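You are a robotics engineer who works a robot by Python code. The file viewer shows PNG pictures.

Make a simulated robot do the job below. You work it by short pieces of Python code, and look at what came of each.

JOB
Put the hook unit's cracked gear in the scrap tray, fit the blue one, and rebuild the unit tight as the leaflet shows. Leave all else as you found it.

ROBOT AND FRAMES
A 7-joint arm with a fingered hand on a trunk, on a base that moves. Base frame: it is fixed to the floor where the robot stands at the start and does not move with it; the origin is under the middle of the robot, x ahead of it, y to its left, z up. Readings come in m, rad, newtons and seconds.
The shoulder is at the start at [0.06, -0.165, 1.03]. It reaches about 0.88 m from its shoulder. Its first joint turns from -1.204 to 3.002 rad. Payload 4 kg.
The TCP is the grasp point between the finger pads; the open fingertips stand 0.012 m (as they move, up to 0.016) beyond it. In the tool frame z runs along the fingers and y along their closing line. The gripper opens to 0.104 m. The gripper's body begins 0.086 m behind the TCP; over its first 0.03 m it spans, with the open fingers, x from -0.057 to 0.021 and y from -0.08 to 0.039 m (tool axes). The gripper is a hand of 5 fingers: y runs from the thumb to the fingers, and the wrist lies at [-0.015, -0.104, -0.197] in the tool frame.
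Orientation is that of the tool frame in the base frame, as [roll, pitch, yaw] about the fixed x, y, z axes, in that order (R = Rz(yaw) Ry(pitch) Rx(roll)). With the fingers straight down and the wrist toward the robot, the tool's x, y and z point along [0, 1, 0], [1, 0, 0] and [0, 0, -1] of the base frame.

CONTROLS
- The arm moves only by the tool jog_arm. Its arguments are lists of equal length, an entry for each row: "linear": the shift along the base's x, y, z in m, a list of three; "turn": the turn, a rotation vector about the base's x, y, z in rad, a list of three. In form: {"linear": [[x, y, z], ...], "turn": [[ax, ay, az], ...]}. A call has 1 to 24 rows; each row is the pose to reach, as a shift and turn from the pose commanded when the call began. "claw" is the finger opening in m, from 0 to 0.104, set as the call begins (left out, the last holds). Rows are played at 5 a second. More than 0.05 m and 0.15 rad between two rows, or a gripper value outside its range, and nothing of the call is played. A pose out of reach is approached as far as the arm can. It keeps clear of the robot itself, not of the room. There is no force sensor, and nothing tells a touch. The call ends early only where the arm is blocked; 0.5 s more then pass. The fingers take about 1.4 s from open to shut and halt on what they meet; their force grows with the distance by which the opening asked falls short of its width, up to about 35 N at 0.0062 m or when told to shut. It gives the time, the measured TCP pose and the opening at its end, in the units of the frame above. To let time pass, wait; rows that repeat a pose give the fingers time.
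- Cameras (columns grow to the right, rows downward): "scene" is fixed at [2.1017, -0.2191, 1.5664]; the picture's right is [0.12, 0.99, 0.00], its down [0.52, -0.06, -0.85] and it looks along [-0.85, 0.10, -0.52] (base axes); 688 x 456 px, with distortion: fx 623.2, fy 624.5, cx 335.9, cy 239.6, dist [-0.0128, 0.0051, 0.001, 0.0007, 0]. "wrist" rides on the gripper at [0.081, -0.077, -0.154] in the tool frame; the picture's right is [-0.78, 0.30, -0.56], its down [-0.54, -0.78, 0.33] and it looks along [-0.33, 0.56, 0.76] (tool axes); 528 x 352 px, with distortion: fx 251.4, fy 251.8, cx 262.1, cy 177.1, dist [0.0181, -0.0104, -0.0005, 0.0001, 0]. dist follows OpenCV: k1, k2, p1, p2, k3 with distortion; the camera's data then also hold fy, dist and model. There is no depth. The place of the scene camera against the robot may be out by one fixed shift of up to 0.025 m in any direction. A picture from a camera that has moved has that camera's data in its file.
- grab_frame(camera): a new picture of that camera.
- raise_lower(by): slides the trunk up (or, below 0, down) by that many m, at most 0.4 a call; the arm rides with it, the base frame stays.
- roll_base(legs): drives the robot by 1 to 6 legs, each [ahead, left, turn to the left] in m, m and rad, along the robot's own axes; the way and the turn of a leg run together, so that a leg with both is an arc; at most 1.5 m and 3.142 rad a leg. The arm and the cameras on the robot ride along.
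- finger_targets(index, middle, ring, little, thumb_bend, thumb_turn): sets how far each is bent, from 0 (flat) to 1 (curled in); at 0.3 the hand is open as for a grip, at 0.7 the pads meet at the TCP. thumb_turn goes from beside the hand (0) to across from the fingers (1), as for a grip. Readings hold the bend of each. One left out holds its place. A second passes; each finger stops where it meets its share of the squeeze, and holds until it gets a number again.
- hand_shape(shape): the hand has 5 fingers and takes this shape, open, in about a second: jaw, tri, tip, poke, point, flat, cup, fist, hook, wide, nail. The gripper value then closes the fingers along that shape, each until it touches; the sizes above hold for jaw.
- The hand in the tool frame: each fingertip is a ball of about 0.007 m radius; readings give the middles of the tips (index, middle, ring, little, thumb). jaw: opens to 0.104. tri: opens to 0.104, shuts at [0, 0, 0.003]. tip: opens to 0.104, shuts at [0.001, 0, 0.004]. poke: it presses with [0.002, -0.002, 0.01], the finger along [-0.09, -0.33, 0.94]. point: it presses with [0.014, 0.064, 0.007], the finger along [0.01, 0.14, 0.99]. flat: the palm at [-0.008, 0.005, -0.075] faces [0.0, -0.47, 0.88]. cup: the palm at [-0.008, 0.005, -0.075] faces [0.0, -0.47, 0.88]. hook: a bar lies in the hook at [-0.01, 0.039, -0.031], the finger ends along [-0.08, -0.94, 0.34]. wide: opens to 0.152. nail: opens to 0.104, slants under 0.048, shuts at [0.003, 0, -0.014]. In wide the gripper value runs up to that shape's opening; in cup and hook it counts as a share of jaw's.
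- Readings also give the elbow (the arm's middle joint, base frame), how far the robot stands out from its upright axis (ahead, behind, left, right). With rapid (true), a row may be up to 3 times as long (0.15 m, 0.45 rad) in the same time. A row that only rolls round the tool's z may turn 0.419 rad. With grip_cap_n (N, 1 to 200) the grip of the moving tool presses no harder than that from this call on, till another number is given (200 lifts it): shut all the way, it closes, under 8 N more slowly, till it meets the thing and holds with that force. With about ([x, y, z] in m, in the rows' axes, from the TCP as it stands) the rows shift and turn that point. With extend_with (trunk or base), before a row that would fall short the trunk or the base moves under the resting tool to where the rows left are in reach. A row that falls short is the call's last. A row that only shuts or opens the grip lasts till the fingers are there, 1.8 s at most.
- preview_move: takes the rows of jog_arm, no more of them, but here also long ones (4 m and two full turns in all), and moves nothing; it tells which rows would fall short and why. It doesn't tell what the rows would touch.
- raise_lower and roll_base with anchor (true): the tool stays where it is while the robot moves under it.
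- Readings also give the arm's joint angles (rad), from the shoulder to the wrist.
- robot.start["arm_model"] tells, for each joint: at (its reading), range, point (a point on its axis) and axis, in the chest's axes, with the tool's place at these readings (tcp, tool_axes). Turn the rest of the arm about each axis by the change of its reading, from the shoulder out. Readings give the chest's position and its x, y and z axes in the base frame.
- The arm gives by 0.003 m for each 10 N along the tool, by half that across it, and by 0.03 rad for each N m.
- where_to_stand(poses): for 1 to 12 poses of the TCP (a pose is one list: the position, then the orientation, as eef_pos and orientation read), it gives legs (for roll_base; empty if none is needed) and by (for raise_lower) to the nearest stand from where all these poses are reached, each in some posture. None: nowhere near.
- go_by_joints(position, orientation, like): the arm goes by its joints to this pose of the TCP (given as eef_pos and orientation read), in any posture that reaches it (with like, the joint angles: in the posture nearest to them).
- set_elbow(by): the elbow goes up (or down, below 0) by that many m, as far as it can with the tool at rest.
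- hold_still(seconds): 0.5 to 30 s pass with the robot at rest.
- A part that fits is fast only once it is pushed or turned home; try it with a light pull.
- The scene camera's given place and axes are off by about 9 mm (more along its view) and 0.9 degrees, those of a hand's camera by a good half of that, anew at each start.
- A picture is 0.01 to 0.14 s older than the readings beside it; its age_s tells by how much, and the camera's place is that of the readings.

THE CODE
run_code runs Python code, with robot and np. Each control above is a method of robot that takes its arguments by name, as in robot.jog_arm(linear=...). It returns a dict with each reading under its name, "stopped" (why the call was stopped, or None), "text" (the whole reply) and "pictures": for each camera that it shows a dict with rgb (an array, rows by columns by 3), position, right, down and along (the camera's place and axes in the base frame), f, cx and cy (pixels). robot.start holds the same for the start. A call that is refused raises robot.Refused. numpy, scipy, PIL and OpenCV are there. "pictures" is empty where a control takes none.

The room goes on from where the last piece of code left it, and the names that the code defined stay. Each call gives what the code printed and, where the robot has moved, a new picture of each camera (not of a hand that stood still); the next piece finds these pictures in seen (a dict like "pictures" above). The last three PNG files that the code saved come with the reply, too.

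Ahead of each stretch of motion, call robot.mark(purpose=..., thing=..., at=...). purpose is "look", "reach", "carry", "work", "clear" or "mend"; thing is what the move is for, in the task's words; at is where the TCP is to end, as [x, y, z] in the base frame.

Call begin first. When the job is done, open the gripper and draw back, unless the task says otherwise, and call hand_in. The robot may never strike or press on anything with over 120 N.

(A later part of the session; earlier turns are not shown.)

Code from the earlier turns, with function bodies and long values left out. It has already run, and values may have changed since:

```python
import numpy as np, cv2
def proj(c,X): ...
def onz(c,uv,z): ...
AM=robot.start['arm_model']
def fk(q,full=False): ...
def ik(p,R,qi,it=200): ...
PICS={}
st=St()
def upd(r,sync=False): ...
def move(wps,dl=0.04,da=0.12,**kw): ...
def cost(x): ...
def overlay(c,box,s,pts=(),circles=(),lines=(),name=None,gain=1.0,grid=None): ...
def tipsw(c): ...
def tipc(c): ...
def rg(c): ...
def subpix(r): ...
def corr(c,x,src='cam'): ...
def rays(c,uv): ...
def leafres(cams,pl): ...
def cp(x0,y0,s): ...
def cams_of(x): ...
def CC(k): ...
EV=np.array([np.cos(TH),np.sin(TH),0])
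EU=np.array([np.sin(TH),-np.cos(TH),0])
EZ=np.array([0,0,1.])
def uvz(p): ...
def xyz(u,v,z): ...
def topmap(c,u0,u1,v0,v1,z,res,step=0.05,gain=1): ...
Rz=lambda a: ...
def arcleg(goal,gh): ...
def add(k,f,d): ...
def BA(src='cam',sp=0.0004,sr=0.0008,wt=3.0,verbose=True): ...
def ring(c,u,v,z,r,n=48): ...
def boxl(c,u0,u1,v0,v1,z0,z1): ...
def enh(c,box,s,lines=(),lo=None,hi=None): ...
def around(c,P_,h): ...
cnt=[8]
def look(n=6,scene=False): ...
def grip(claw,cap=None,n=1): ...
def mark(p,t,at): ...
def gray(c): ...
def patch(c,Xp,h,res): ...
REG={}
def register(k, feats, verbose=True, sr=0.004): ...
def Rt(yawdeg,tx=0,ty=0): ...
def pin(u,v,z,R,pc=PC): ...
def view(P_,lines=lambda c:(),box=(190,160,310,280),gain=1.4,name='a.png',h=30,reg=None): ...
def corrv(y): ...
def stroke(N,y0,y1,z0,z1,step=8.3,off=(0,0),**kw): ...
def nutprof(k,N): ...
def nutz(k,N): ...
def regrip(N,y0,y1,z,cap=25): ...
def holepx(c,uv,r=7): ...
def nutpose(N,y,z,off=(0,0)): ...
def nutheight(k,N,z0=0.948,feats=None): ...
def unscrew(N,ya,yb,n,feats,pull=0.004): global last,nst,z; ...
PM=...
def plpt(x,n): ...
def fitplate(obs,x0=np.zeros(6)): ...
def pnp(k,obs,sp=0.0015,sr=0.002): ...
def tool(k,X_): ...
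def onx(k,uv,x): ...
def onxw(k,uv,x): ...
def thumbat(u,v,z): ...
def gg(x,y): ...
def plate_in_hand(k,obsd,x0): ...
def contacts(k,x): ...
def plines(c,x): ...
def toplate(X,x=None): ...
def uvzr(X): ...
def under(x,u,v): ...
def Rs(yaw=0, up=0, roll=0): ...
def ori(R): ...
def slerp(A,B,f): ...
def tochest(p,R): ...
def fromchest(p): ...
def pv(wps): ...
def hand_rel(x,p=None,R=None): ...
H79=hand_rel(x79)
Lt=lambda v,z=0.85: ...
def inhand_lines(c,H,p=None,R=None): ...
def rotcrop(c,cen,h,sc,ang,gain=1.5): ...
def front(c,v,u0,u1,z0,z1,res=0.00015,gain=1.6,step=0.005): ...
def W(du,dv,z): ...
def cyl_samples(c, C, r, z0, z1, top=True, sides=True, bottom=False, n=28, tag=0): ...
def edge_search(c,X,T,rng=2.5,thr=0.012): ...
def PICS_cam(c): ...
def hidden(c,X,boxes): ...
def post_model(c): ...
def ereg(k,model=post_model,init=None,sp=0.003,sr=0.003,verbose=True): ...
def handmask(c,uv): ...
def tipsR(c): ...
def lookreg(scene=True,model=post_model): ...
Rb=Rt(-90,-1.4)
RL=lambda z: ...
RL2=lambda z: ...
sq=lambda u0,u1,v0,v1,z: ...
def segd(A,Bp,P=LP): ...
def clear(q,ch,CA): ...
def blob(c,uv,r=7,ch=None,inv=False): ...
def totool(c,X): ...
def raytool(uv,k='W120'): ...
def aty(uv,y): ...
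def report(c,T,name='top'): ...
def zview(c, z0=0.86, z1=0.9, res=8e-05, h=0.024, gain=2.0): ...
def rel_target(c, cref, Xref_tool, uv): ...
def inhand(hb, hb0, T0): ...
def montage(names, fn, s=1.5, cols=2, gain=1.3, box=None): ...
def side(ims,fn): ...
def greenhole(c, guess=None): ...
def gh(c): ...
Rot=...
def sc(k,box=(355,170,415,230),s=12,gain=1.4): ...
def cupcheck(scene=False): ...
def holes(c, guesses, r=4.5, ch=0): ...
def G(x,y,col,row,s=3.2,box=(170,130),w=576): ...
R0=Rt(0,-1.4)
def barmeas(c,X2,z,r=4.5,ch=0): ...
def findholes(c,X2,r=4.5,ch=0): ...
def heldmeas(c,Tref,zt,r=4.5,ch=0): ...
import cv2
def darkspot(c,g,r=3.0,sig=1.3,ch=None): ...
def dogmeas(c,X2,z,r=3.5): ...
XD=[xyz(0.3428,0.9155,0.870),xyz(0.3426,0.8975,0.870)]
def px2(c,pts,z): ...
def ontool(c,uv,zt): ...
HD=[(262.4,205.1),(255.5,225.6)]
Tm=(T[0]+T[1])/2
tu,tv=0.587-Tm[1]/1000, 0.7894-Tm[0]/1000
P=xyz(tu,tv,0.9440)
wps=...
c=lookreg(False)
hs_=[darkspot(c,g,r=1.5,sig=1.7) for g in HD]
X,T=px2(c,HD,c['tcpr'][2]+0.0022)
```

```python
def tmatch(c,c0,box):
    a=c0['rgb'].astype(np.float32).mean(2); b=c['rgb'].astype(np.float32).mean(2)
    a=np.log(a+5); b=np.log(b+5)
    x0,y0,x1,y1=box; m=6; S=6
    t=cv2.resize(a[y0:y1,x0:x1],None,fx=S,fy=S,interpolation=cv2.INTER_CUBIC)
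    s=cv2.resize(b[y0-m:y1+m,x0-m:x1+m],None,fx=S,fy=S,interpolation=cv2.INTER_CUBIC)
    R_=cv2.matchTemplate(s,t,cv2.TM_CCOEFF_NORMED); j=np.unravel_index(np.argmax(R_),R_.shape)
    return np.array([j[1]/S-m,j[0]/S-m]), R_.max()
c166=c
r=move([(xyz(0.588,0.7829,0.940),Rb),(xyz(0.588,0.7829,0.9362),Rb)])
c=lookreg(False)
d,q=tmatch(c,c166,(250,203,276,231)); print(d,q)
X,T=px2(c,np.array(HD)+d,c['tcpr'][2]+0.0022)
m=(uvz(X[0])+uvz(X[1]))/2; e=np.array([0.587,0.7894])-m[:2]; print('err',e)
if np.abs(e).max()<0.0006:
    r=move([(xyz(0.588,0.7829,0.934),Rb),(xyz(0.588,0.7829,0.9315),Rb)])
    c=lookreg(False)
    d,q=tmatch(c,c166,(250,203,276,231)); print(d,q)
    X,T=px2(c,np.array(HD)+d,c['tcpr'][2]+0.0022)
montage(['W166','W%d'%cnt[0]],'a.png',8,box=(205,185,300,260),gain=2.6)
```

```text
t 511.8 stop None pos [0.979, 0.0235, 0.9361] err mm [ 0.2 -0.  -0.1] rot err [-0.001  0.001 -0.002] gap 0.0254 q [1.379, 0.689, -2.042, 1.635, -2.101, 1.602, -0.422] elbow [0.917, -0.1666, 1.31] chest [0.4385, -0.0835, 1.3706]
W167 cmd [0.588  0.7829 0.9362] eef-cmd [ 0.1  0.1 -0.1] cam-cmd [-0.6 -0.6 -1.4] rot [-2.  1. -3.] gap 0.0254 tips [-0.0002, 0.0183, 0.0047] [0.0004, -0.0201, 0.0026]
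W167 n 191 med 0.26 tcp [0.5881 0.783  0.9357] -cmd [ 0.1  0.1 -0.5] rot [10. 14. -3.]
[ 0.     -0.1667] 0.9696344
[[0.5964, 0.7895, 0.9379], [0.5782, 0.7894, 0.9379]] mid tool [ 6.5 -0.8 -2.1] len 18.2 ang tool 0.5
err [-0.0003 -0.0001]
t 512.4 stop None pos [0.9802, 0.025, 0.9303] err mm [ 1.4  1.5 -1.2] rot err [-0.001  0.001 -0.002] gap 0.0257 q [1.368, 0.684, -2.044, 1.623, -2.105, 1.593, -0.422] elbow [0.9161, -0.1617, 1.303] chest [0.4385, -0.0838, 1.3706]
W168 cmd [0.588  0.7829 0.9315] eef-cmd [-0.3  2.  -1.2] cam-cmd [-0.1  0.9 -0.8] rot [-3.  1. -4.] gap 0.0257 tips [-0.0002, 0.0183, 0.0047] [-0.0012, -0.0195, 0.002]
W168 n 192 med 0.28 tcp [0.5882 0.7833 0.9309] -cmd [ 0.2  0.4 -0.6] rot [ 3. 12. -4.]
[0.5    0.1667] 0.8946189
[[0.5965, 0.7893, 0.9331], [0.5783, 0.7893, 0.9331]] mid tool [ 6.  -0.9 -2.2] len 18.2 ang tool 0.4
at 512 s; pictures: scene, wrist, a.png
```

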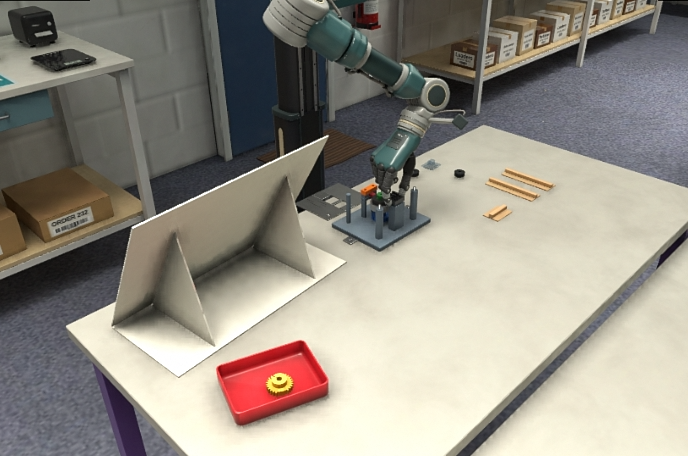

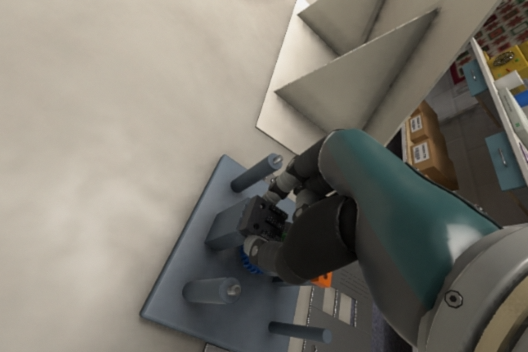

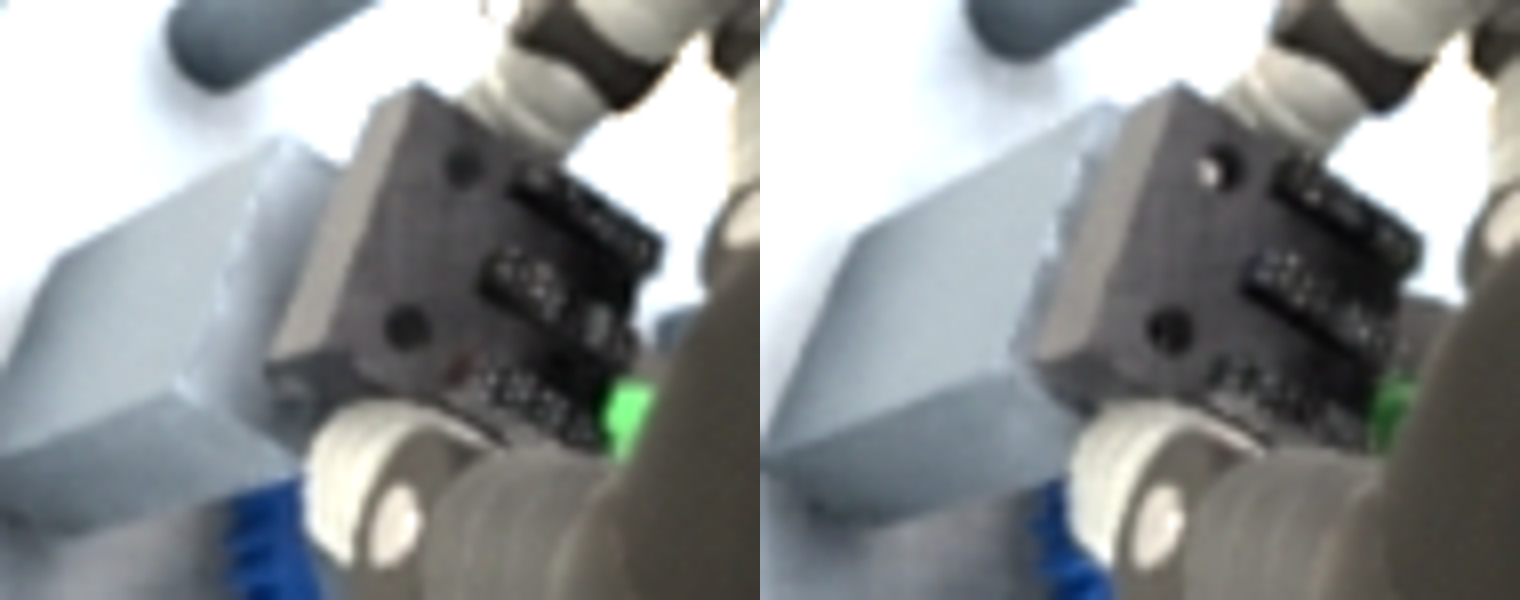

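```python
mark('work','black feed dog',xyz(0.588,0.7829,0.926))
r=move([(xyz(0.588,0.7828,0.9288),Rb),(xyz(0.588,0.7828,0.9262),Rb)])
c=lookreg(True)
d,q=tmatch(c,c166,(250,203,276,231)); print(d,q)
X,T=px2(c,np.array(HD)+d,0.9295)
montage(['W84','W%d'%cnt[0]],'a.png',8,box=(205,185,300,260),gain=2.6)
side([sc('S84') if 'S84' in PICS else sc('S83'),sc('S%d'%cnt[0])],'b.png')
```

```text
t 512.8 stop None pos [0.9799, 0.0243, 0.928] err mm [1.1 0.8 1.8] rot err [-0.002 -0.003 -0.003] gap 0.0254 q [1.361, 0.679, -2.046, 1.614, -2.11, 1.59, -0.419] elbow [0.9188, -0.1615, 1.3034] chest [0.4379, -0.0834, 1.3705]
W169 cmd [0.588  0.7828 0.9262] eef-cmd [0.1 1.4 1.8] cam-cmd [-0.6 -0.1  0.8] rot [-1. -0. -5.] gap 0.0254 tips [-0.0002, 0.0183, 0.0047] [-0.0012, -0.0195, 0.002]
W169 n 192 med 0.3 tcp [0.5883 0.7833 0.9277] -cmd [0.3 0.5 1.5] rot [ 8. 12. -4.]
[ 0.6667 -0.6667] 0.74277216
[[0.5975, 0.7892, 0.9295], [0.5792, 0.7891, 0.9295]] mid tool [ 5.9  0.1 -1.8] len 18.3 ang tool 0.4
at 513 s; pictures: scene, wrist, a.png, b.png
```

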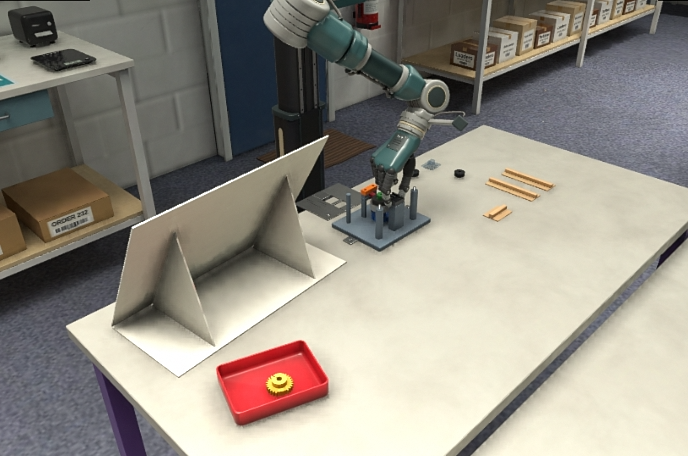

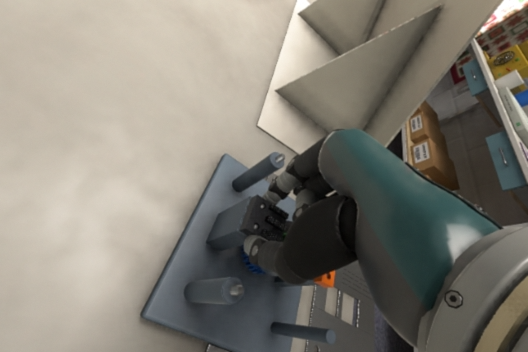

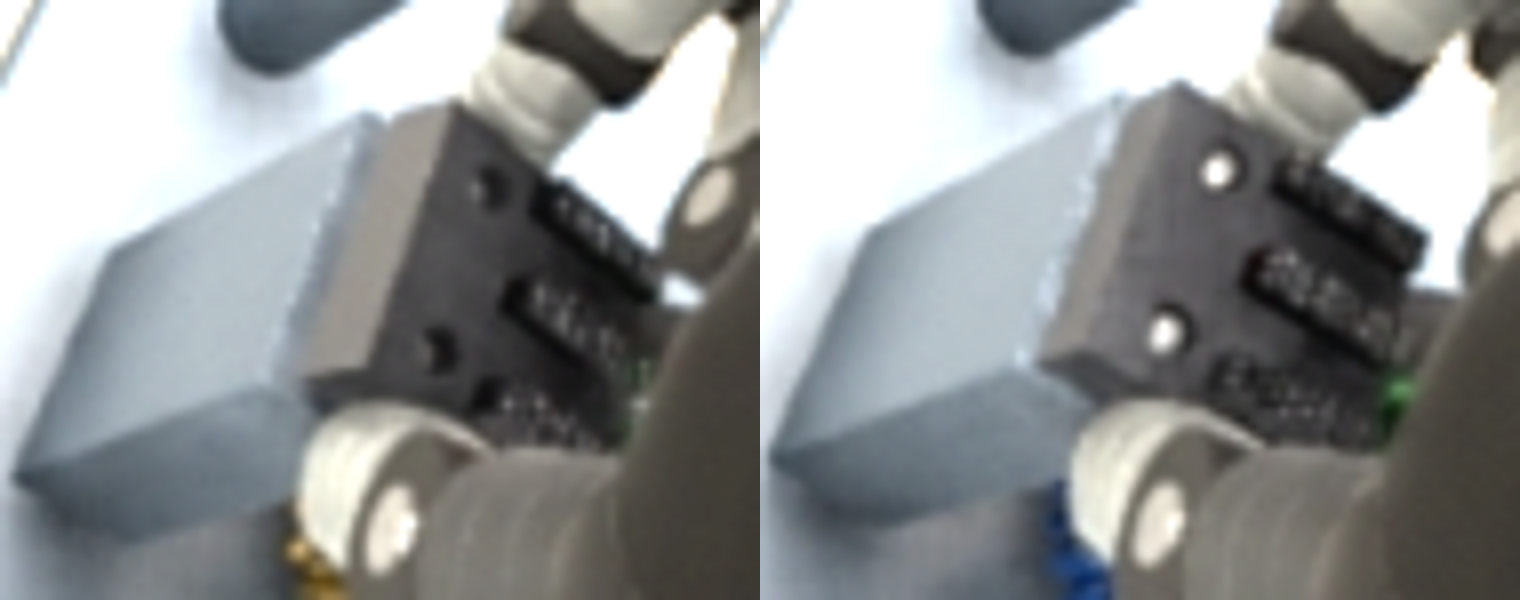

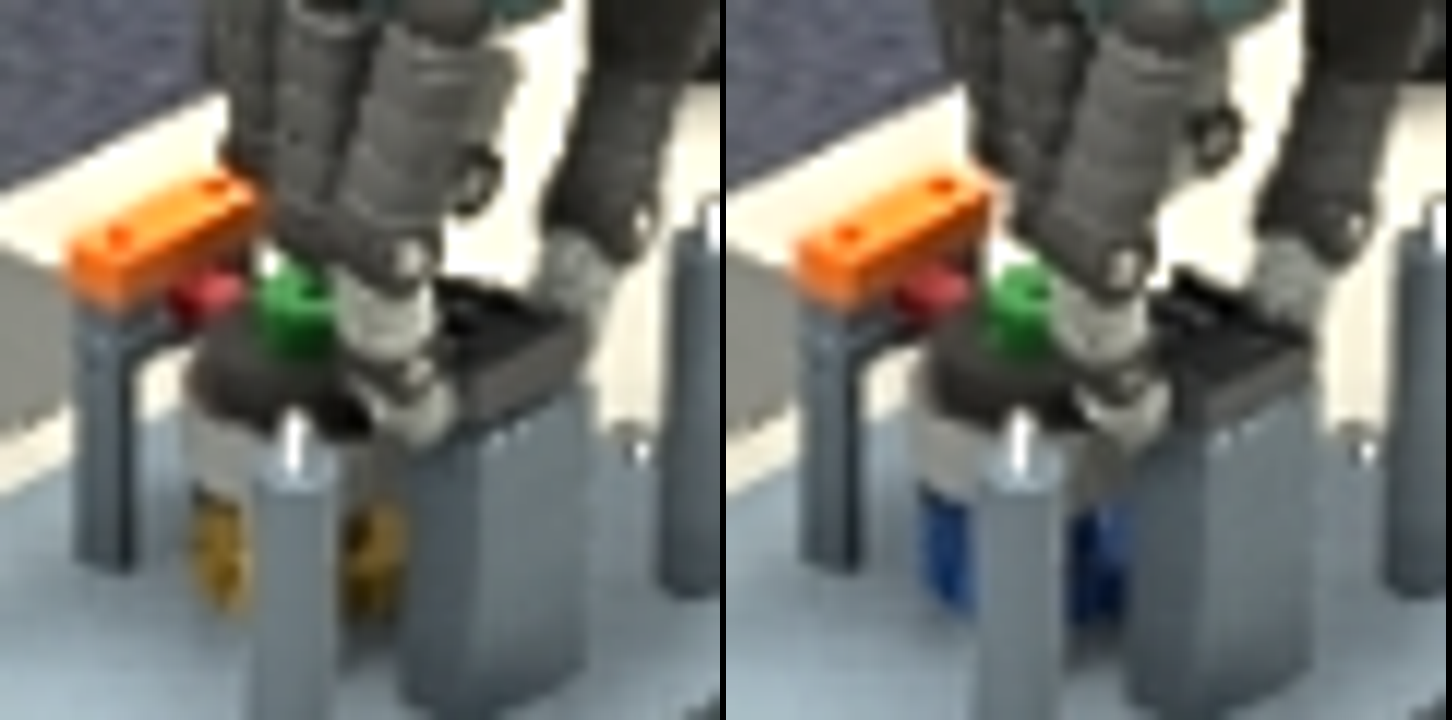

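```python
mark('clear','black feed dog',xyz(0.5877,0.783,0.947))
grip(0.044,15)
r=move([(xyz(0.588,0.7828,0.935),Rb),(xyz(0.5877,0.7825,0.947),Rb)])
c=lookreg(True)
t=[topmap(REG[k],0.56,0.615,0.755,0.805,0.930,0.0001,0.005,3.5) for k in ['W83','W%d'%cnt[0]]]
side(t,'a.png')
side([sc('S83'),sc('S%d'%cnt[0])],'b.png')
```

```text
gap 0.0447 bend [0.52, 0.93, 0.97, 0.97, 0.52, 1.0] None
t 514.9 stop None pos [0.9795, 0.0241, 0.9468] err mm [ 1.2  0.6 -0.2] rot err [ 0.     0.004 -0.002] gap 0.0444 q [1.396, 0.702, -2.035, 1.662, -2.093, 1.621, -0.424] elbow [0.92, -0.1687, 1.3164] chest [0.4378, -0.0833, 1.3704]
W170 cmd [0.5877 0.7825 0.947 ] eef-cmd [ 0.3  1.3 -0.2] cam-cmd [-0.9 -0.1 -0.6] rot [-2.  1. -4.] gap 0.0444 tips [0.0, 0.0288, 0.0033] [0.0002, -0.0286, 0.003]
W170 n 204 med 0.29 tcp [0.5879 0.7818 0.9461] -cmd [ 0.2 -0.7 -0.9] rot [ 7. 15. -5.]
at 515 s; pictures: scene, wrist, a.png, b.png
```

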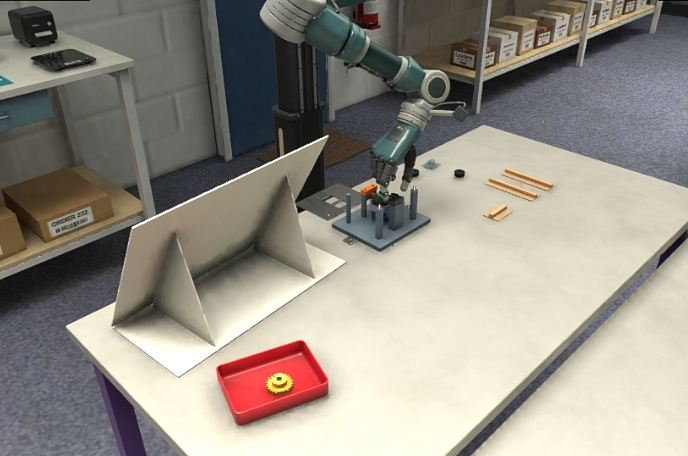

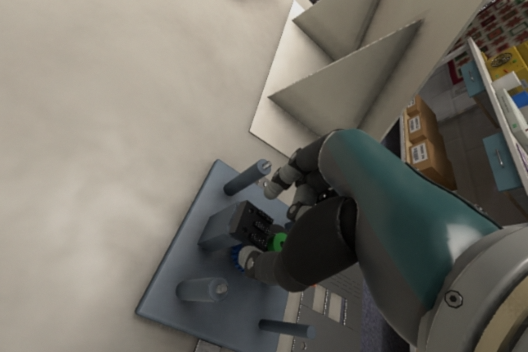

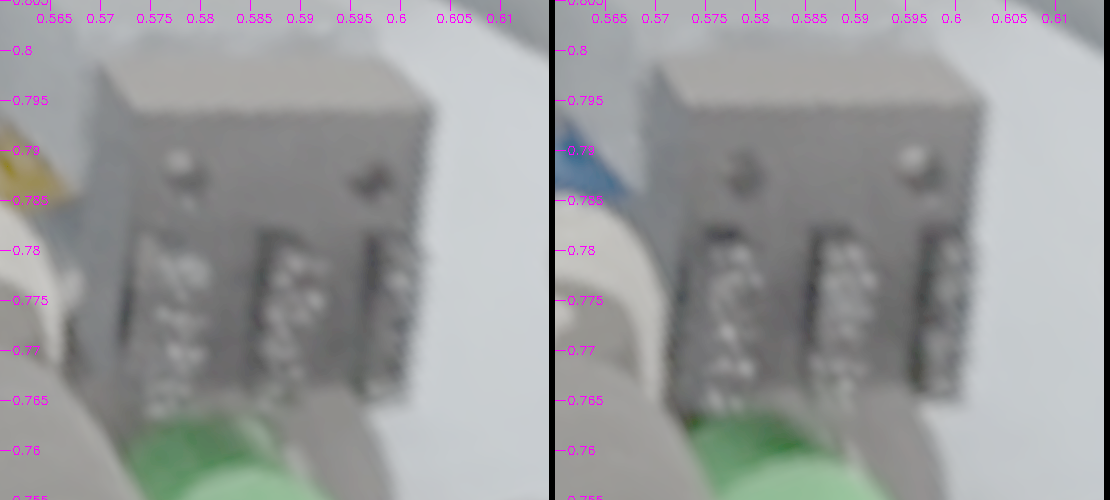

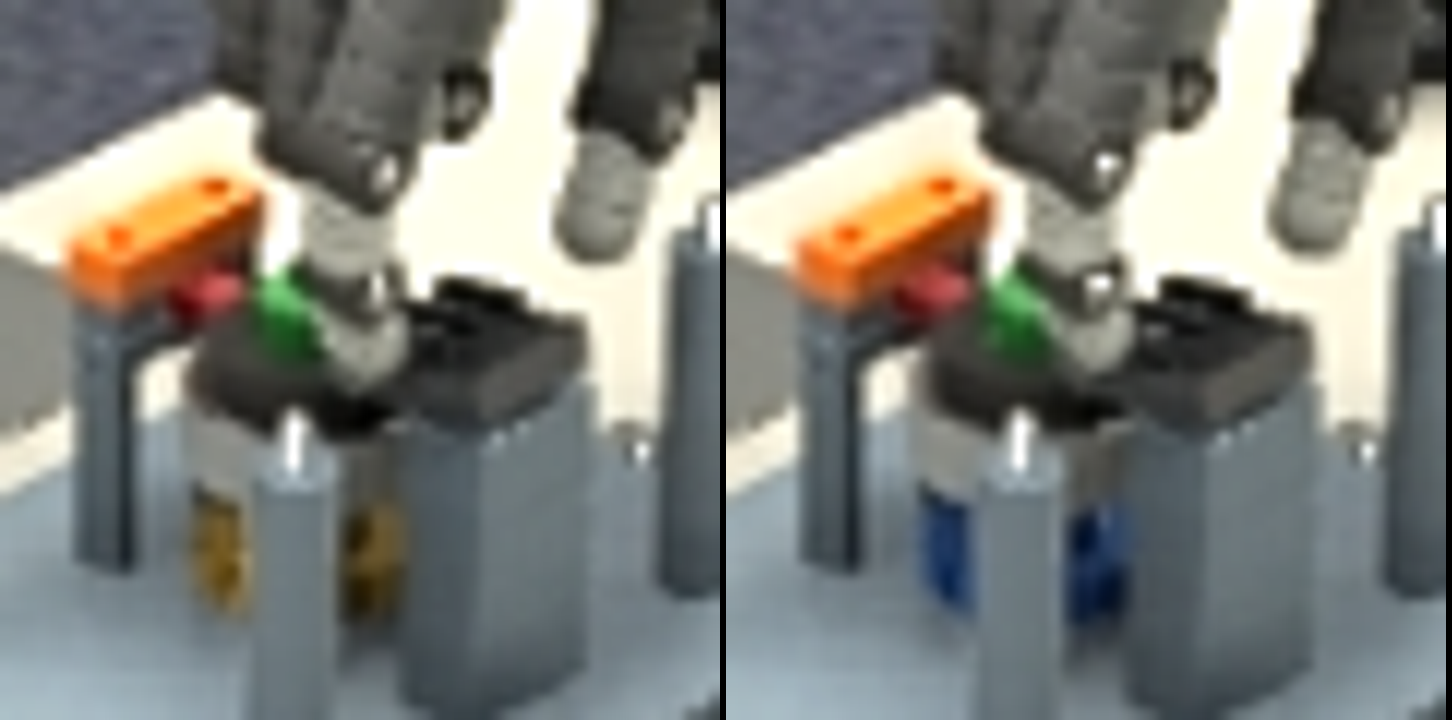

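```python
np.set_printoptions(suppress=True,linewidth=200)
print(PM); print(H79)
for i in range(68,83):
    k='W%d'%i
    if k in PICS:
        c=PICS[k]; R=c['cmd'][1]
        print(k, np.round(uvz(c['cmd'][0]),4), 'z-axis',np.round([R[:,2]@EU,R[:,2]@EV,R[2,2]],3), 'gap',c['gap'], 'tips',np.round(np.array(c['tips'])[[0,1,4]]*1000,0).tolist(), 'S' if 'S%d'%i in PICS else '')
print(np.round(np.array([EU,EV,EZ])@Rs(0,0,0),3))
print(np.round(np.array([EU,EV,EZ])@Rs(5,0,0),3))
print(np.round(np.array([EU,EV,EZ])@Rs(0,5,0),3))
print(np.round(np.array([EU,EV,EZ])@Rs(0,0,5),3))
montage(['W74','W76','W77','W78','W79','W80'],'a.png',1.4,cols=2,gain=1.2)
```

```text
{'cFL': (0.514, 0.8057), 'cFR': (0.66, 0.8057), 'cNL': (0.514, 0.694), 'cNR': (0.66, 0.694), 'hL': (0.531, 0.7917), 'hR': (0.6432, 0.7918), 'sFL': (0.571, 0.7862), 'sFR': (0.603, 0.7862), 'sNL': (0.571, 0.7655), 'sNR': (0.603, 0.7655), 'wFL': (0.571, 0.7577), 'wFR': (0.603, 0.7577), 'wNL': (0.571, 0.7277), 'wNR': (0.603, 0.7277), 'strip': (0.587, 0.71085), 'wNM': (0.587, 0.7277), 'cNM': (0.587, 0.694), 'pinch': (0.587, 0.721)}
{'cFL': array([-0.0731,  0.0014,  0.0879]), 'cFR': array([0.0729, 0.0041, 0.0876]), 'cNL': array([-0.0732, -0.0059, -0.0236]), 'cNR': array([ 0.0728, -0.0033, -0.0239]), 'hL': array([-0.0561,  0.0008,  0.0739]), 'hR': array([0.056 , 0.0029, 0.0738]), 'sFL': array([-0.0161,  0.0012,  0.0683]), 'sFR': array([0.0158, 0.0018, 0.0682]), 'sNL': array([-0.0162, -0.0002,  0.0476]), 'sNR': array([0.0158, 0.0004, 0.0476]), 'wFL': array([-0.0162, -0.0007,  0.0399]), 'wFR': array([ 0.0158, -0.0001,  0.0398]), 'wNL': array([-0.0162, -0.0027,  0.0099]), 'wNR': array([ 0.0158, -0.0021,  0.0099]), 'strip': array([-0.0002, -0.0035, -0.0069]), 'wNM': array([-0.0002, -0.0024,  0.0099]), 'cNM': array([-0.0002, -0.0046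, -0.0237]), 'pinch': array([-0.0002, -0.0028,  0.0032])}
W68 [0.6264 0.7139 0.929 ] z-axis [ 0.003 -0.017 -1.   ] gap 0.113 tips [[6.0, 63.0, 0.0], [-11.0, 61.0, 2.0], [0.0, -60.0, 1.0]] S
W69 [0.6264 0.7139 0.925 ] z-axis [ 0.003 -0.017 -1.   ] gap 0.1022 tips [[6.0, 64.0, -1.0], [-11.0, 61.0, 2.0], [1.0, -61.0, 0.0]] 
W70 [0.6264 0.7139 0.932 ] z-axis [ 0.003 -0.017 -1.   ] gap 0.1019 tips [[7.0, 63.0, -0.0], [-11.0, 60.0, 3.0], [-1.0, -60.0, 2.0]] S
W71 [0.62  0.674 0.955] z-axis [ 0.  0. -1.] gap 0.0458 tips [[0.0, 27.0, -14.0], [-9.0, -4.0, -48.0], [1.0, -31.0, -12.0]] S
W72 [0.6188 0.6715 0.925 ] z-axis [ 0.  0. -1.] gap 0.0437 tips [[1.0, 29.0, -14.0], [-9.0, -5.0, -47.0], [1.0, -30.0, -15.0]] S
W73 [0.6193 0.6728 0.9235] z-axis [ 0.008 -0.052 -0.999] gap 0.0293 tips [[2.0, 23.0, -14.0], [-8.0, -4.0, -56.0], [1.0, -22.0, -15.0]] S
W74 [0.6193 0.6728 0.9295] z-axis [ 0.008 -0.052 -0.999] gap 0.0282 tips [[2.0, 23.0, -14.0], [-9.0, -3.0, -58.0], [2.0, -23.0, -14.0]] S
W75 [0.6193 0.6728 0.9355] z-axis [ 0.008 -0.052 -0.999] gap 0.0278 tips [[2.0, 22.0, -15.0], [-9.0, -3.0, -58.0], [2.0, -23.0, -14.0]] S
W76 [0.6201 0.6732 0.9355] z-axis [ 0.137  0.022 -0.99 ] gap 0.0222 tips [[4.0, 18.0, -13.0], [-9.0, -4.0, -48.0], [2.0, -19.0, -17.0]] S
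W77 [0.6274 0.6344 0.9342] z-axis [-0.158  0.987  0.   ] gap 0.03 tips [[9.0, 22.0, 4.0], [-9.0, 22.0, 5.0], [-0.0, -22.0, 2.0]] S
W78 [0.6201 0.6808 0.9355] z-axis [-0.158  0.987  0.035] gap 0.0 tips [[8.0, 5.0, 3.0], [-9.0, 6.0, 3.0], [1.0, -6.0, 2.0]] S
W79 [0.6201 0.6778 0.9555] z-axis [-0.158  0.987  0.035] gap 0.0 tips [[8.0, 6.0, 4.0], [-9.0, 5.0, 4.0], [1.0, -6.0, 2.0]] S
W80 [0.587  0.561  0.8555] z-axis [-0.002  0.998  0.058] gap 0.0 tips [[8.0, 6.0, 4.0], [-9.0, 5.0, 4.0], [1.0, -6.0, 2.0]] S
W81 [0.587 0.515 0.855] z-axis [-0.002  0.998  0.058] gap 0.0302 tips [[9.0, 21.0, 4.0], [-8.0, 21.0, 4.0], [-0.0, -22.0, 1.0]] S
W82 [0.5875 0.7742 1.0099] z-axis [ 0.03  -0.001 -1.   ] gap 0.0992 tips [[0.0, 59.0, 2.0], [-9.0, -4.0, -47.0], [-0.0, -60.0, 2.0]] S
[[ 1.  0. -0.]
 [-0.  0.  1.]
 [ 0. -1.  0.]]
[[ 0.996  0.    -0.087]
 [ 0.087  0.     0.996]
 [ 0.    -1.     0.   ]]
[[ 1.     0.    -0.   ]
 [ 0.     0.087  0.996]
 [ 0.    -0.996  0.087]]
[[ 0.996 -0.087 -0.   ]
 [ 0.    -0.     1.   ]
 [-0.087 -0.996 -0.   ]]
at 515 s; pictures: a.png
```

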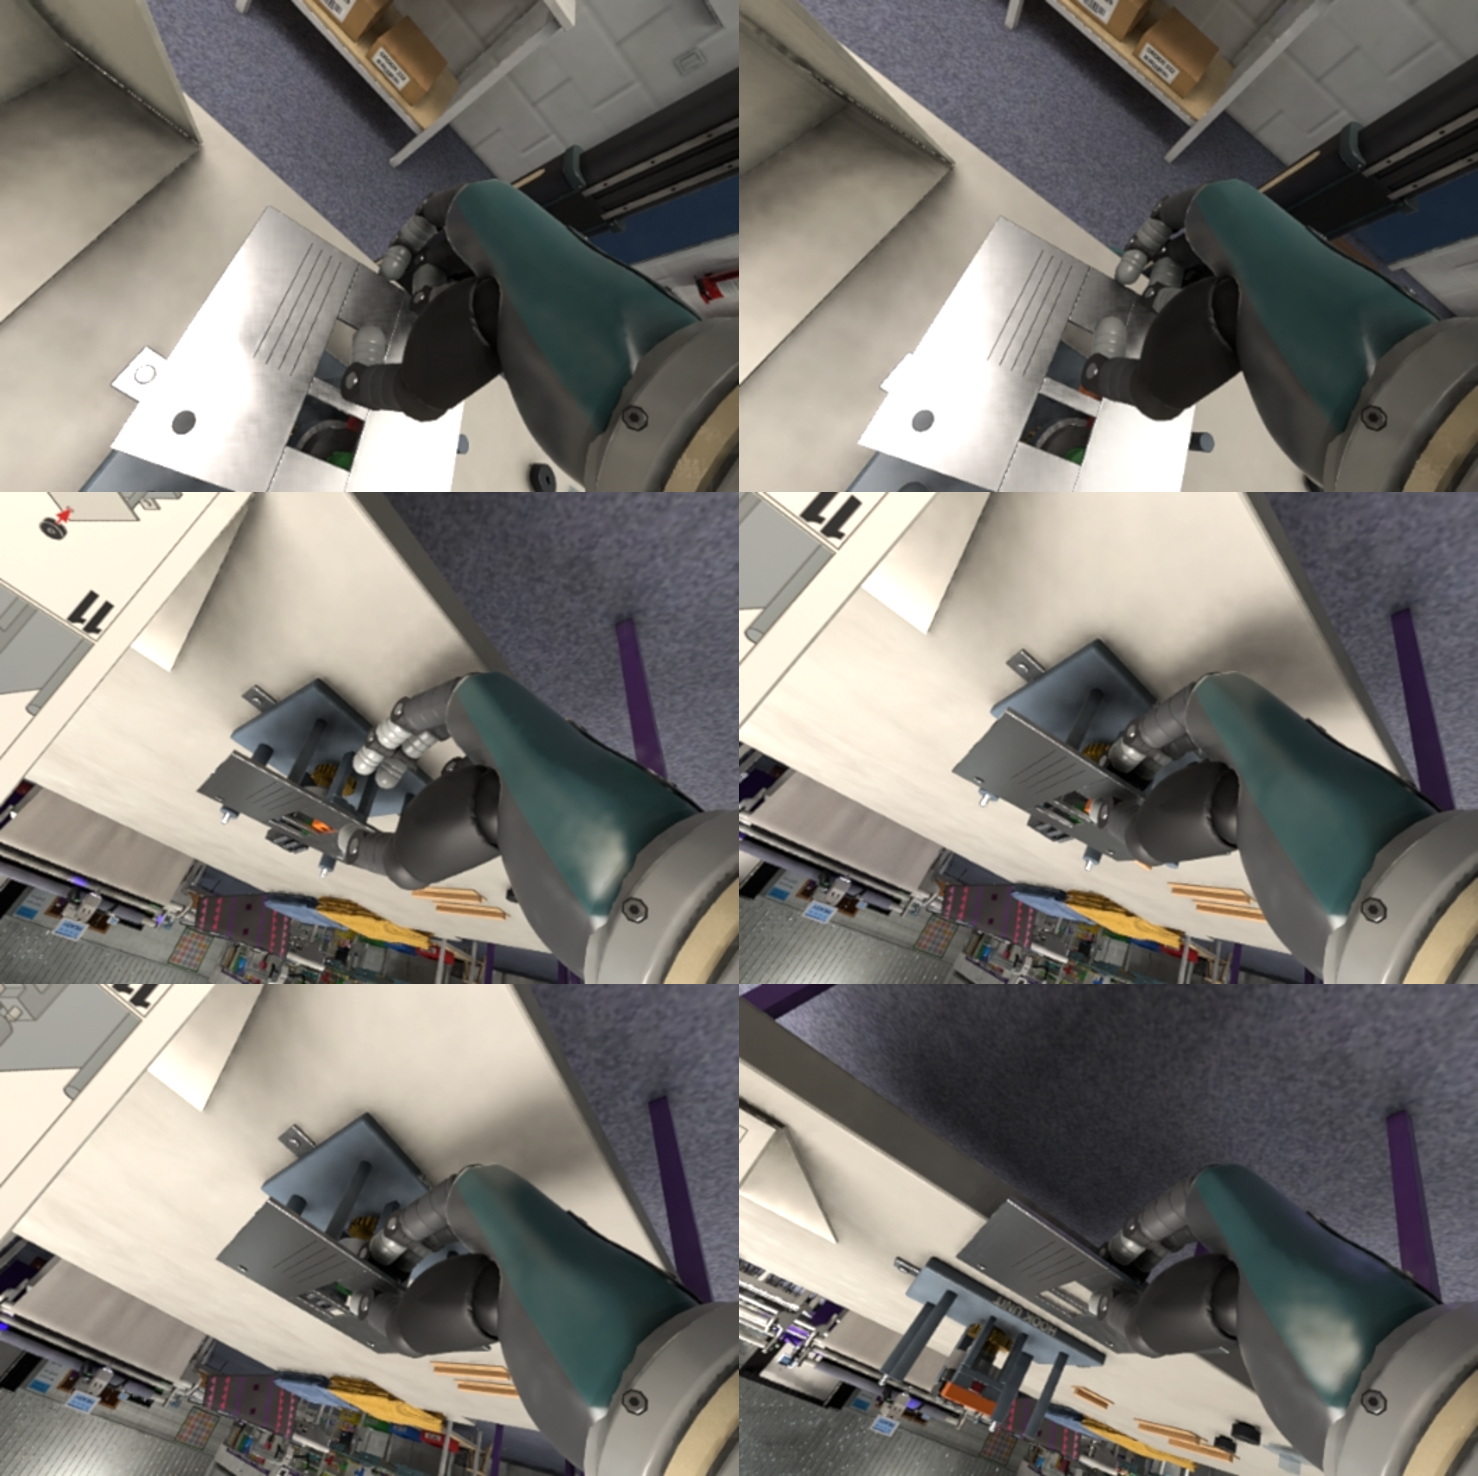

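```python
mark('reach','steel cover plate',xyz(0.587,0.559,0.851))
r=move([(xyz(0.5877,0.780,0.975),Rb),(xyz(0.5875,0.7742,1.01),Rt(-90,-2))],dl=0.035)
c=lookreg(False)
r=robot.roll_base(legs=[[-0.15,0,0]])
upd(r,True)
print(r['stopped'], r['robot x, y, heading'], np.round(uvz(r['eef_pos']),4), r['joint angles'], r['chest position'])
c=lookreg(True)
side([topmap(c,0.495,0.68,0.52,0.68,0.8525,0.00016,0.01,1.2)],'a.png')
```

```text
t 515.8 stop None pos [0.9705, 0.0174, 1.0131] err mm [-1.2 -1.1  3.1] rot err [ 0.002 -0.002 -0.001] gap 0.0444 q [1.51, 0.773, -1.998, 1.813, -2.037, 1.745, -0.428] elbow [0.9253, -0.1888, 1.3461] chest [0.4378, -0.0833, 1.3703]
W171 cmd [0.5875 0.7742 1.01  ] eef-cmd [ 0.1 -1.6  3.1] cam-cmd [-0.2 -3.1  1.2] rot [ 1.  0. -2.] gap 0.0444 tips [0.0, 0.0288, 0.0033] [0.0002, -0.0286, 0.003]
W171 n 248 med 0.25 tcp [0.5881 0.7726 1.0126] -cmd [ 0.6 -1.6  2.6] rot [ 3.  9. -5.]
None [0.3128, -0.1757, 0.683] [0.589  0.6224 1.0123] [1.51, 0.773, -1.998, 1.813, -2.037, 1.745, -0.429] [0.3208, -0.1793, 1.37]
W172 cmd [0.589  0.6224 1.0123] eef-cmd [0. 0. 0.] cam-cmd [-0.4 -1.3 -0. ] rot [ 0. -1.  0.] gap 0.0444 tips [0.0, 0.0288, 0.0033] [0.0002, -0.0286, 0.003]
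W172 n 173 med 0.27 tcp [0.5881 0.6214 1.0127] -cmd [-0.9 -1.   0.4] rot [-5. -5. -3.]
at 518 s; pictures: scene, wrist, a.png
```

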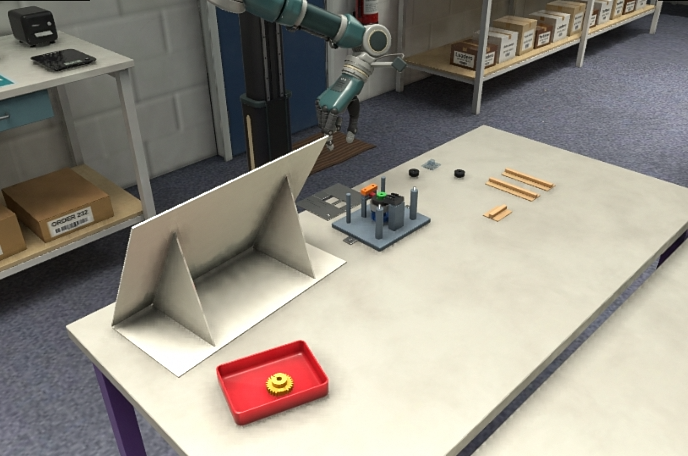

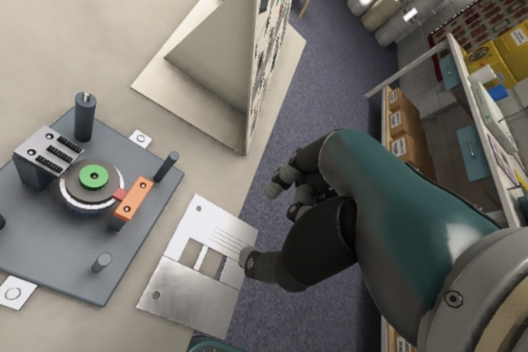

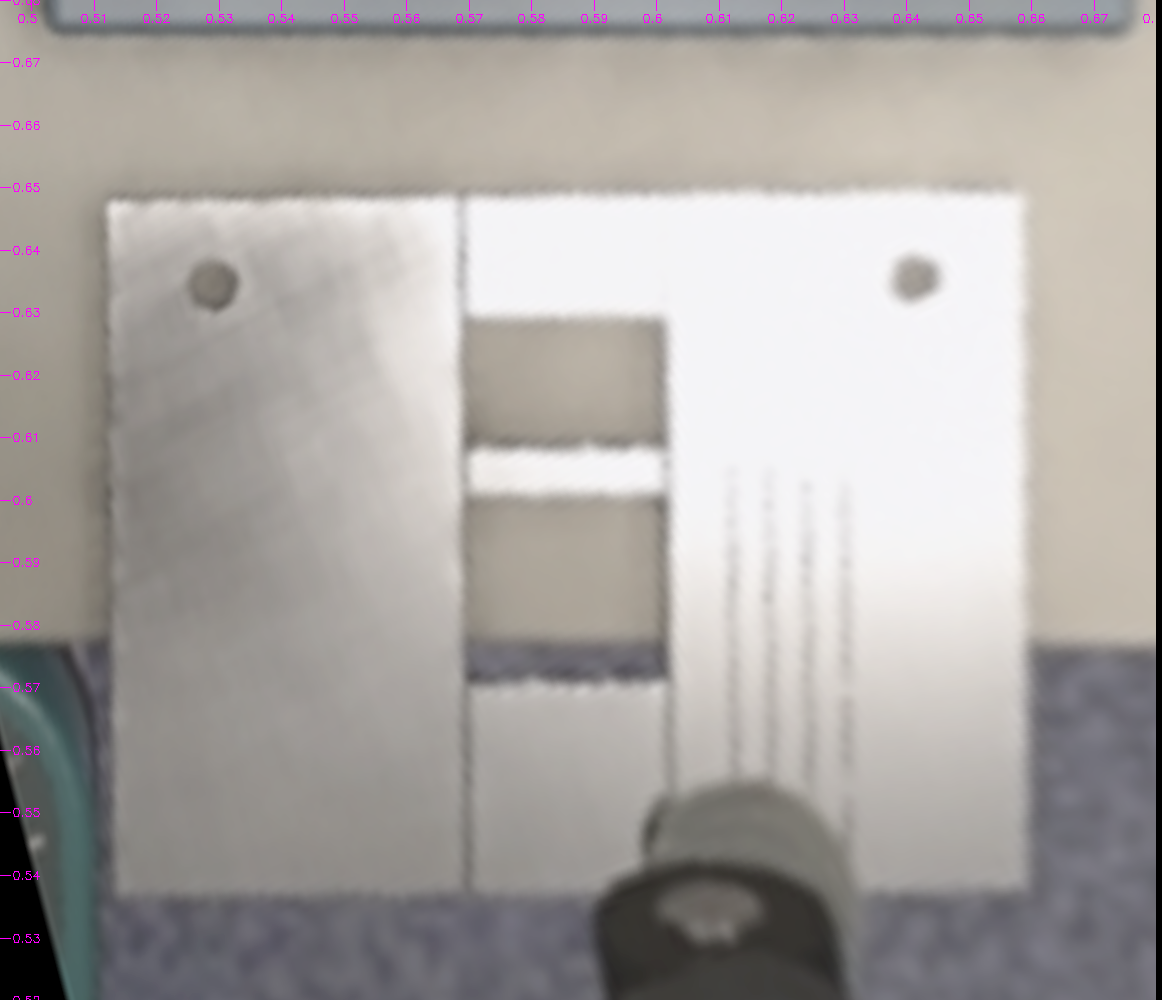

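```python
q0=np.array(st.r['joint angles']); like=np.array([-0.74,0.5,0.28,2.2,-2.48,0.59,-0.12])
o=fk(q0,True); print(type(o), len(o), [np.shape(x) for x in o])
pc_,Rc_=tochest(xyz(0.587,0.51,0.97),Rs(0.4,3.3,-1))
o2=ik(pc_,Rc_,like); print(o2)
print([ (j['range']) for j in AM['joints']] if 'joints' in AM else AM.keys())
print(np.round(uvz(fromchest(fk(q0)[0])),4))
```

```text
<class 'tuple'> 4 [(3,), (3, 3), (7, 3), (7, 3)]
(array([-0.8612, -0.1098,  0.1252,  2.4933, -2.5765,  1.1419,  0.4801]), np.float64(0.1278618658326377), np.float64(0.2656581173280624))
dict_keys(['at', 'range', 'point', 'axis', 'slides', 'tcp', 'tool_axes'])
[0.2863 0.7577 1.4071]
at 518 s; pictures: none, as the robot has not moved
```

```python
print({k:np.round(np.array(v,float),4).tolist() if k!='slides' else v for k,v in AM.items()})
print(st.r['chest position'], st.r['chest axes'])
print(fk(q0)[0])
Apt=np.array(AM['point'],float); Aax=np.array(AM['axis'],float); Aat=np.array(AM['at'],float); Arg=np.array(AM['range'],float)
def FK(q,ch=None,CA=None):
    ch=np.array(st.r['chest position']) if ch is None else ch
    CA=np.array(st.r['chest axes']).T if CA is None else CA
    R=np.eye(3); t=np.zeros(3); pts=[]
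    for i in range(7):
        p=R@Apt[i]+t; a=R@Aax[i]; pts.append(p)
        Q=Rot.from_rotvec(a*(q[i]-Aat[i])).as_matrix()
        R=Q@R; t=Q@(t-p)+p
    tcp=R@np.array(AM['tcp'])+t; Rt_=R@np.array(AM['tool_axes']).T
    return ch+CA@tcp, CA@Rt_, np.array([ch+CA@p for p in pts])
p,R,pts=FK(q0); print(np.round(uvz(p),4), np.round(R.T@st.R,3), np.round(pts[3],3), st.r['elbow'])
```

```text
{'at': [1.9427, 0.2587, -1.4094, 1.3072, -1.8513, 1.5848, -2.1167], 'range': [[-1.1519, 2.9671], [-0.4014, 2.5656], [-2.5656, 2.5656], [0.0349, 2.5133], [-2.8623, 2.8623], [-2.0071, 2.0071], [-3.002, 3.002]], 'point': [[0.0568, -0.0937, 0.0002], [0.0568, -0.1637, 0.0003], [0.1485, -0.1897, 0.0365], [0.3661, -0.2314, 0.1256], [0.424, -0.1537, 0.1645], [0.5119, 0.0323, 0.2351], [0.5453, 0.0323, 0.1914]], 'axis': [[0.0, -1.0, 0.0013], [0.3663, -0.0012, -0.9305], [0.8996, -0.2553, 0.3544], [-0.3998, -0.1542, 0.9036], [0.4043, 0.8551, 0.3247], [-0.6799, 0.5184, -0.5187], [0.6061, -0.0009, -0.7954]], 'slides': [False, False, False, False, False, False, False], 'tcp': [0.6174, 0.0471, 0.0384], 'tool_axes': [[-0.0003, 1.0, -0.0013], [1.0, 0.0003, 0.0054], [0.0054, -0.0013, -1.0]]}
[0.3208, -0.1793, 1.37] [[0.7787, 0.6274, -0.0024], [-0.6274, 0.7787, 0.0028], [0.0036, -0.0007, 1.0]]
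[0.6174 0.0471 0.0384]
[0.5883 0.6211 1.0126] [[ 1.    -0.    -0.003]
 [ 0.     1.    -0.   ]
 [ 0.004  0.     1.   ]] [ 0.807 -0.286  1.346] [0.8043, -0.2856, 1.3478]
at 518 s; pictures: none, as the robot has not moved
```

```python
qnow=np.array(st.r['joint angles']); q0=Aat.copy()
from scipy.optimize import least_squares
def IK(p,R,qi,w=0.003,ch=None):
    def f_(q):
        a,b,_=FK(q,ch); return np.r_[(a-p),0.2*Rot.from_matrix(b@R.T).as_rotvec(),w*(q-qi)]
    s_=least_squares(f_,np.clip(qi,Arg[:,0]+0.03,Arg[:,1]-0.03),bounds=(Arg[:,0]+0.02,Arg[:,1]-0.02))
    a,b,pts=FK(s_.x,ch)
    return s_.x,np.linalg.norm(a-p),np.linalg.norm(Rot.from_matrix(b@R.T).as_rotvec()),pts
qq=like.copy()
for nm,p_,R_ in [('turn',xyz(0.586,0.505,0.97),Rs(0.4,3.3,-1)),('pre',xyz(0.586,0.512,0.853),Rs(0.4,3.3,-1)),('pick',xyz(0.586,0.559,0.851),Rs(0.4,3.3,-1)),('up',xyz(0.586,0.559,0.97),Rs(0,0,-1)),('place',xyz(0.587,0.712,0.958),Rs(0,-12,-1)),('end',xyz(0.587,0.68,0.935),Rs(0,-3,-1))]:
    qq,e1,e2,pts=IK(p_,R_,qq); print(nm,np.round(qq,2),round(e1,4),round(e2,4),'elbow',np.round(uvz(pts[3]),3),'wrist',np.round(uvz(pts[5]),3))
    if nm=='turn': qT=qq.copy()
for f_ in np.linspace(0,1,11):
    a,b,pts=FK(qnow+(qT-qnow)*f_); cam=a+b@np.array([0.081,-0.077,-0.154])
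    print(round(f_,1),'tcp',np.round(uvz(a),3),'elbow',np.round(uvz(pts[3]),3),'wrist',np.round(uvz(pts[5]),3),'cam',np.round(uvz(cam),3))
```

```text
turn [-0.74  0.1   0.19  2.22 -2.81  0.52 -0.18] 0.0 0.0002 elbow [ 0.541 -0.014  1.107] wrist [0.571 0.302 1.063]
pre [-0.62  0.14  0.09  1.79 -2.8   0.21 -0.21] 0.0 0.0002 elbow [0.553 0.02  1.084] wrist [0.571 0.309 0.946]
pick [-0.49  0.13  0.09  1.73 -2.81  0.27 -0.21] 0.0 0.0 elbow [0.55  0.059 1.063] wrist [0.571 0.356 0.944]
up [-0.53  0.03  0.22  2.17 -2.84  0.74 -0.23] 0.0 0.0004 elbow [0.517 0.045 1.066] wrist [0.569 0.362 1.074]
place [ 0.12  0.69 -0.43  1.81 -2.84  0.99  0.58] 0.0006 0.0096 elbow [0.712 0.253 1.106] wrist [0.572 0.541 1.102]
end [-0.06 -0.21  0.43  1.81 -2.84  0.89 -0.62] 0.0016 0.0264 elbow [0.439 0.196 1.035] wrist [0.576 0.486 1.046]
0.0 tcp [0.588 0.621 1.013] elbow [0.724 0.456 1.346] wrist [0.477 0.605 1.206] cam [0.506 0.701 1.164]
0.1 tcp [0.478 0.61  0.971] elbow [0.705 0.461 1.289] wrist [0.426 0.579 1.186] cam [0.432 0.678 1.142]
0.2 tcp [0.373 0.587 0.955] elbow [0.686 0.45  1.23 ] wrist [0.387 0.551 1.176] cam [0.376 0.651 1.134]
0.3 tcp [0.285 0.566 0.966] elbow [0.667 0.424 1.174] wrist [0.364 0.527 1.171] cam [0.343 0.628 1.136]
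0.4 tcp [0.225 0.557 0.993] elbow [0.648 0.383 1.123] wrist [0.357 0.509 1.168] cam [0.336 0.612 1.138]
0.5 tcp [0.203 0.566 1.025] elbow [0.63  0.33  1.082] wrist [0.366 0.494 1.161] cam [0.355 0.6   1.135]
0.6 tcp [0.222 0.587 1.044] elbow [0.612 0.267 1.054] wrist [0.39  0.479 1.146] cam [0.396 0.585 1.12 ]
0.7 tcp [0.279 0.605 1.042] elbow [0.594 0.196 1.042] wrist [0.426 0.457 1.123] cam [0.456 0.557 1.094]
0.8 tcp [0.367 0.605 1.021] elbow [0.576 0.123 1.046] wrist [0.471 0.422 1.097] cam [0.526 0.509 1.064]
0.9 tcp [0.474 0.572 0.99 ] elbow [0.558 0.052 1.068] wrist [0.52  0.37  1.073] cam [0.599 0.438 1.041]
1.0 tcp [0.586 0.505 0.97 ] elbow [ 0.541 -0.014  1.107] wrist [0.571 0.302 1.063] cam [0.667 0.347 1.039]
at 518 s; pictures: none, as the robot has not moved
```

```python
def sweep(p_,R_,ch=None,q3s=np.arange(-2.4,2.41,0.3),q5i=-2.4):
    out=[]
    for q3 in q3s:
        best=None
        for qi in [np.array([-0.5,0.5,q3,2.0,q5i,0.6*np.sign(-q5i),0]),np.array([0.8,0.8,q3,2.0,q5i,1.0*np.sign(-q5i),0.5])]:
            def f_(x):
                q=np.r_[x[:2],q3,x[2:]]; a,b,_=FK(q,ch); return np.r_[(a-p_),0.2*Rot.from_matrix(b@R_.T).as_rotvec()]
            s_=least_squares(f_,np.r_[qi[:2],qi[3:]],max_nfev=60)
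            if s_.cost<1e-8:
                q=np.r_[s_.x[:2],q3,s_.x[2:]]; mg=np.minimum(q-Arg[:,0],Arg[:,1]-q)
                if best is None or mg.min()>best[1]: best=(q,mg.min(),int(mg.argmin()))
        if best is not None:
            pts=FK(best[0],ch)[2]; out.append(best)
            print('  ',np.round(best[0],2),'margin',round(best[1],2),'j',best[2]+1,'elbow',np.round(uvz(pts[3]),2))
    return out
for nm,p_,R_ in [('pick',xyz(0.586,0.559,0.851),Rs(0.4,3.3,-1)),('place',xyz(0.587,0.712,0.958),Rs(0,-12,-1))]:
    print(nm); sweep(p_,R_,q3s=np.arange(-1.8,1.21,0.3))
```

```text
pick
   [ 0.52  0.97 -1.8   1.73 -3.92  1.02  2.21] margin -1.06 j 5 elbow [0.77 0.3  1.19]
   [ 0.3   0.98 -1.5   1.73 -3.97  0.92  2.1 ] margin -1.1 j 5 elbow [0.77 0.26 1.17]
   [ 0.08  0.96 -1.2   1.73 -4.    0.82  1.98] margin -1.14 j 5 elbow [0.77 0.23 1.16]
   [-0.13  0.88 -0.9   1.73 -4.02  0.7   1.83] margin -1.15 j 5 elbow [0.76 0.18 1.14]
   [-0.31  0.75 -0.6   1.73 -4.    0.56  1.62] margin -1.14 j 5 elbow [0.73 0.14 1.12]
   [-0.44  0.53 -0.3   1.73 -3.84  0.37  1.21] margin -0.98 j 5 elbow [0.67 0.09 1.09]
   [-0.49  0.23  0.    1.73 -3.11  0.25  0.18] margin -0.25 j 5 elbow [0.58 0.06 1.07]
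   [-0.45 -0.1   0.3   1.73 -2.4   0.4  -0.85] margin 0.31 j 2 elbow [0.48 0.07 1.06]
   [-0.31 -0.36  0.6   1.73 -2.27  0.63 -1.29] margin 0.04 j 2 elbow [0.39 0.11 1.06]
   [-0.13 -0.54  0.9   1.73 -2.29  0.83 -1.53] margin -0.13 j 2 elbow [0.34 0.17 1.07]
   [ 0.08 -0.64  1.2   1.73 -2.34  0.99 -1.72] margin -0.24 j 2 elbow [0.31 0.23 1.09]
place
   [ 1.08  1.02 -1.8   1.81 -2.9   0.79  1.51] margin -0.04 j 5 elbow [0.78 0.37 1.27]
   [ 0.85  1.03 -1.5   1.81 -2.88  0.82  1.34] margin -0.01 j 5 elbow [0.78 0.35 1.24]
   [ 0.62  1.   -1.2   1.81 -2.86  0.86  1.17] margin 0.0 j 5 elbow [0.78 0.32 1.21]
   [ 0.4   0.93 -0.9   1.81 -2.85  0.9   0.98] margin 0.01 j 5 elbow [0.76 0.3  1.18]
   [ 0.21  0.8  -0.6   1.81 -2.85  0.95  0.75] margin 0.01 j 5 elbow [0.74 0.27 1.13]
   [ 0.07  0.58 -0.3   1.81 -2.88  1.03  0.45] margin -0.01 j 5 elbow [0.68 0.24 1.08]
   [ 0.02  0.25  0.    1.81 -2.94  1.11  0.07] margin -0.08 j 5 elbow [0.59 0.23 1.04]
   [ 0.07 -0.1   0.3   1.81 -3.05  1.16 -0.34] margin -0.18 j 5 elbow [0.47 0.24 1.03]
   [ 0.21 -0.38  0.6   1.81 -3.15  1.18 -0.7 ] margin -0.29 j 5 elbow [0.39 0.28 1.06]
   [ 0.4  -0.56  0.9   1.81 -3.23  1.16 -0.99] margin -0.37 j 5 elbow [0.33 0.32 1.1 ]
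   [-1.95  2.14  1.2   1.81 -2.92  0.77  1.6 ] margin -0.8 j 1 elbow [0.78 0.38 1.29]
at 518 s; pictures: none, as the robot has not moved
```

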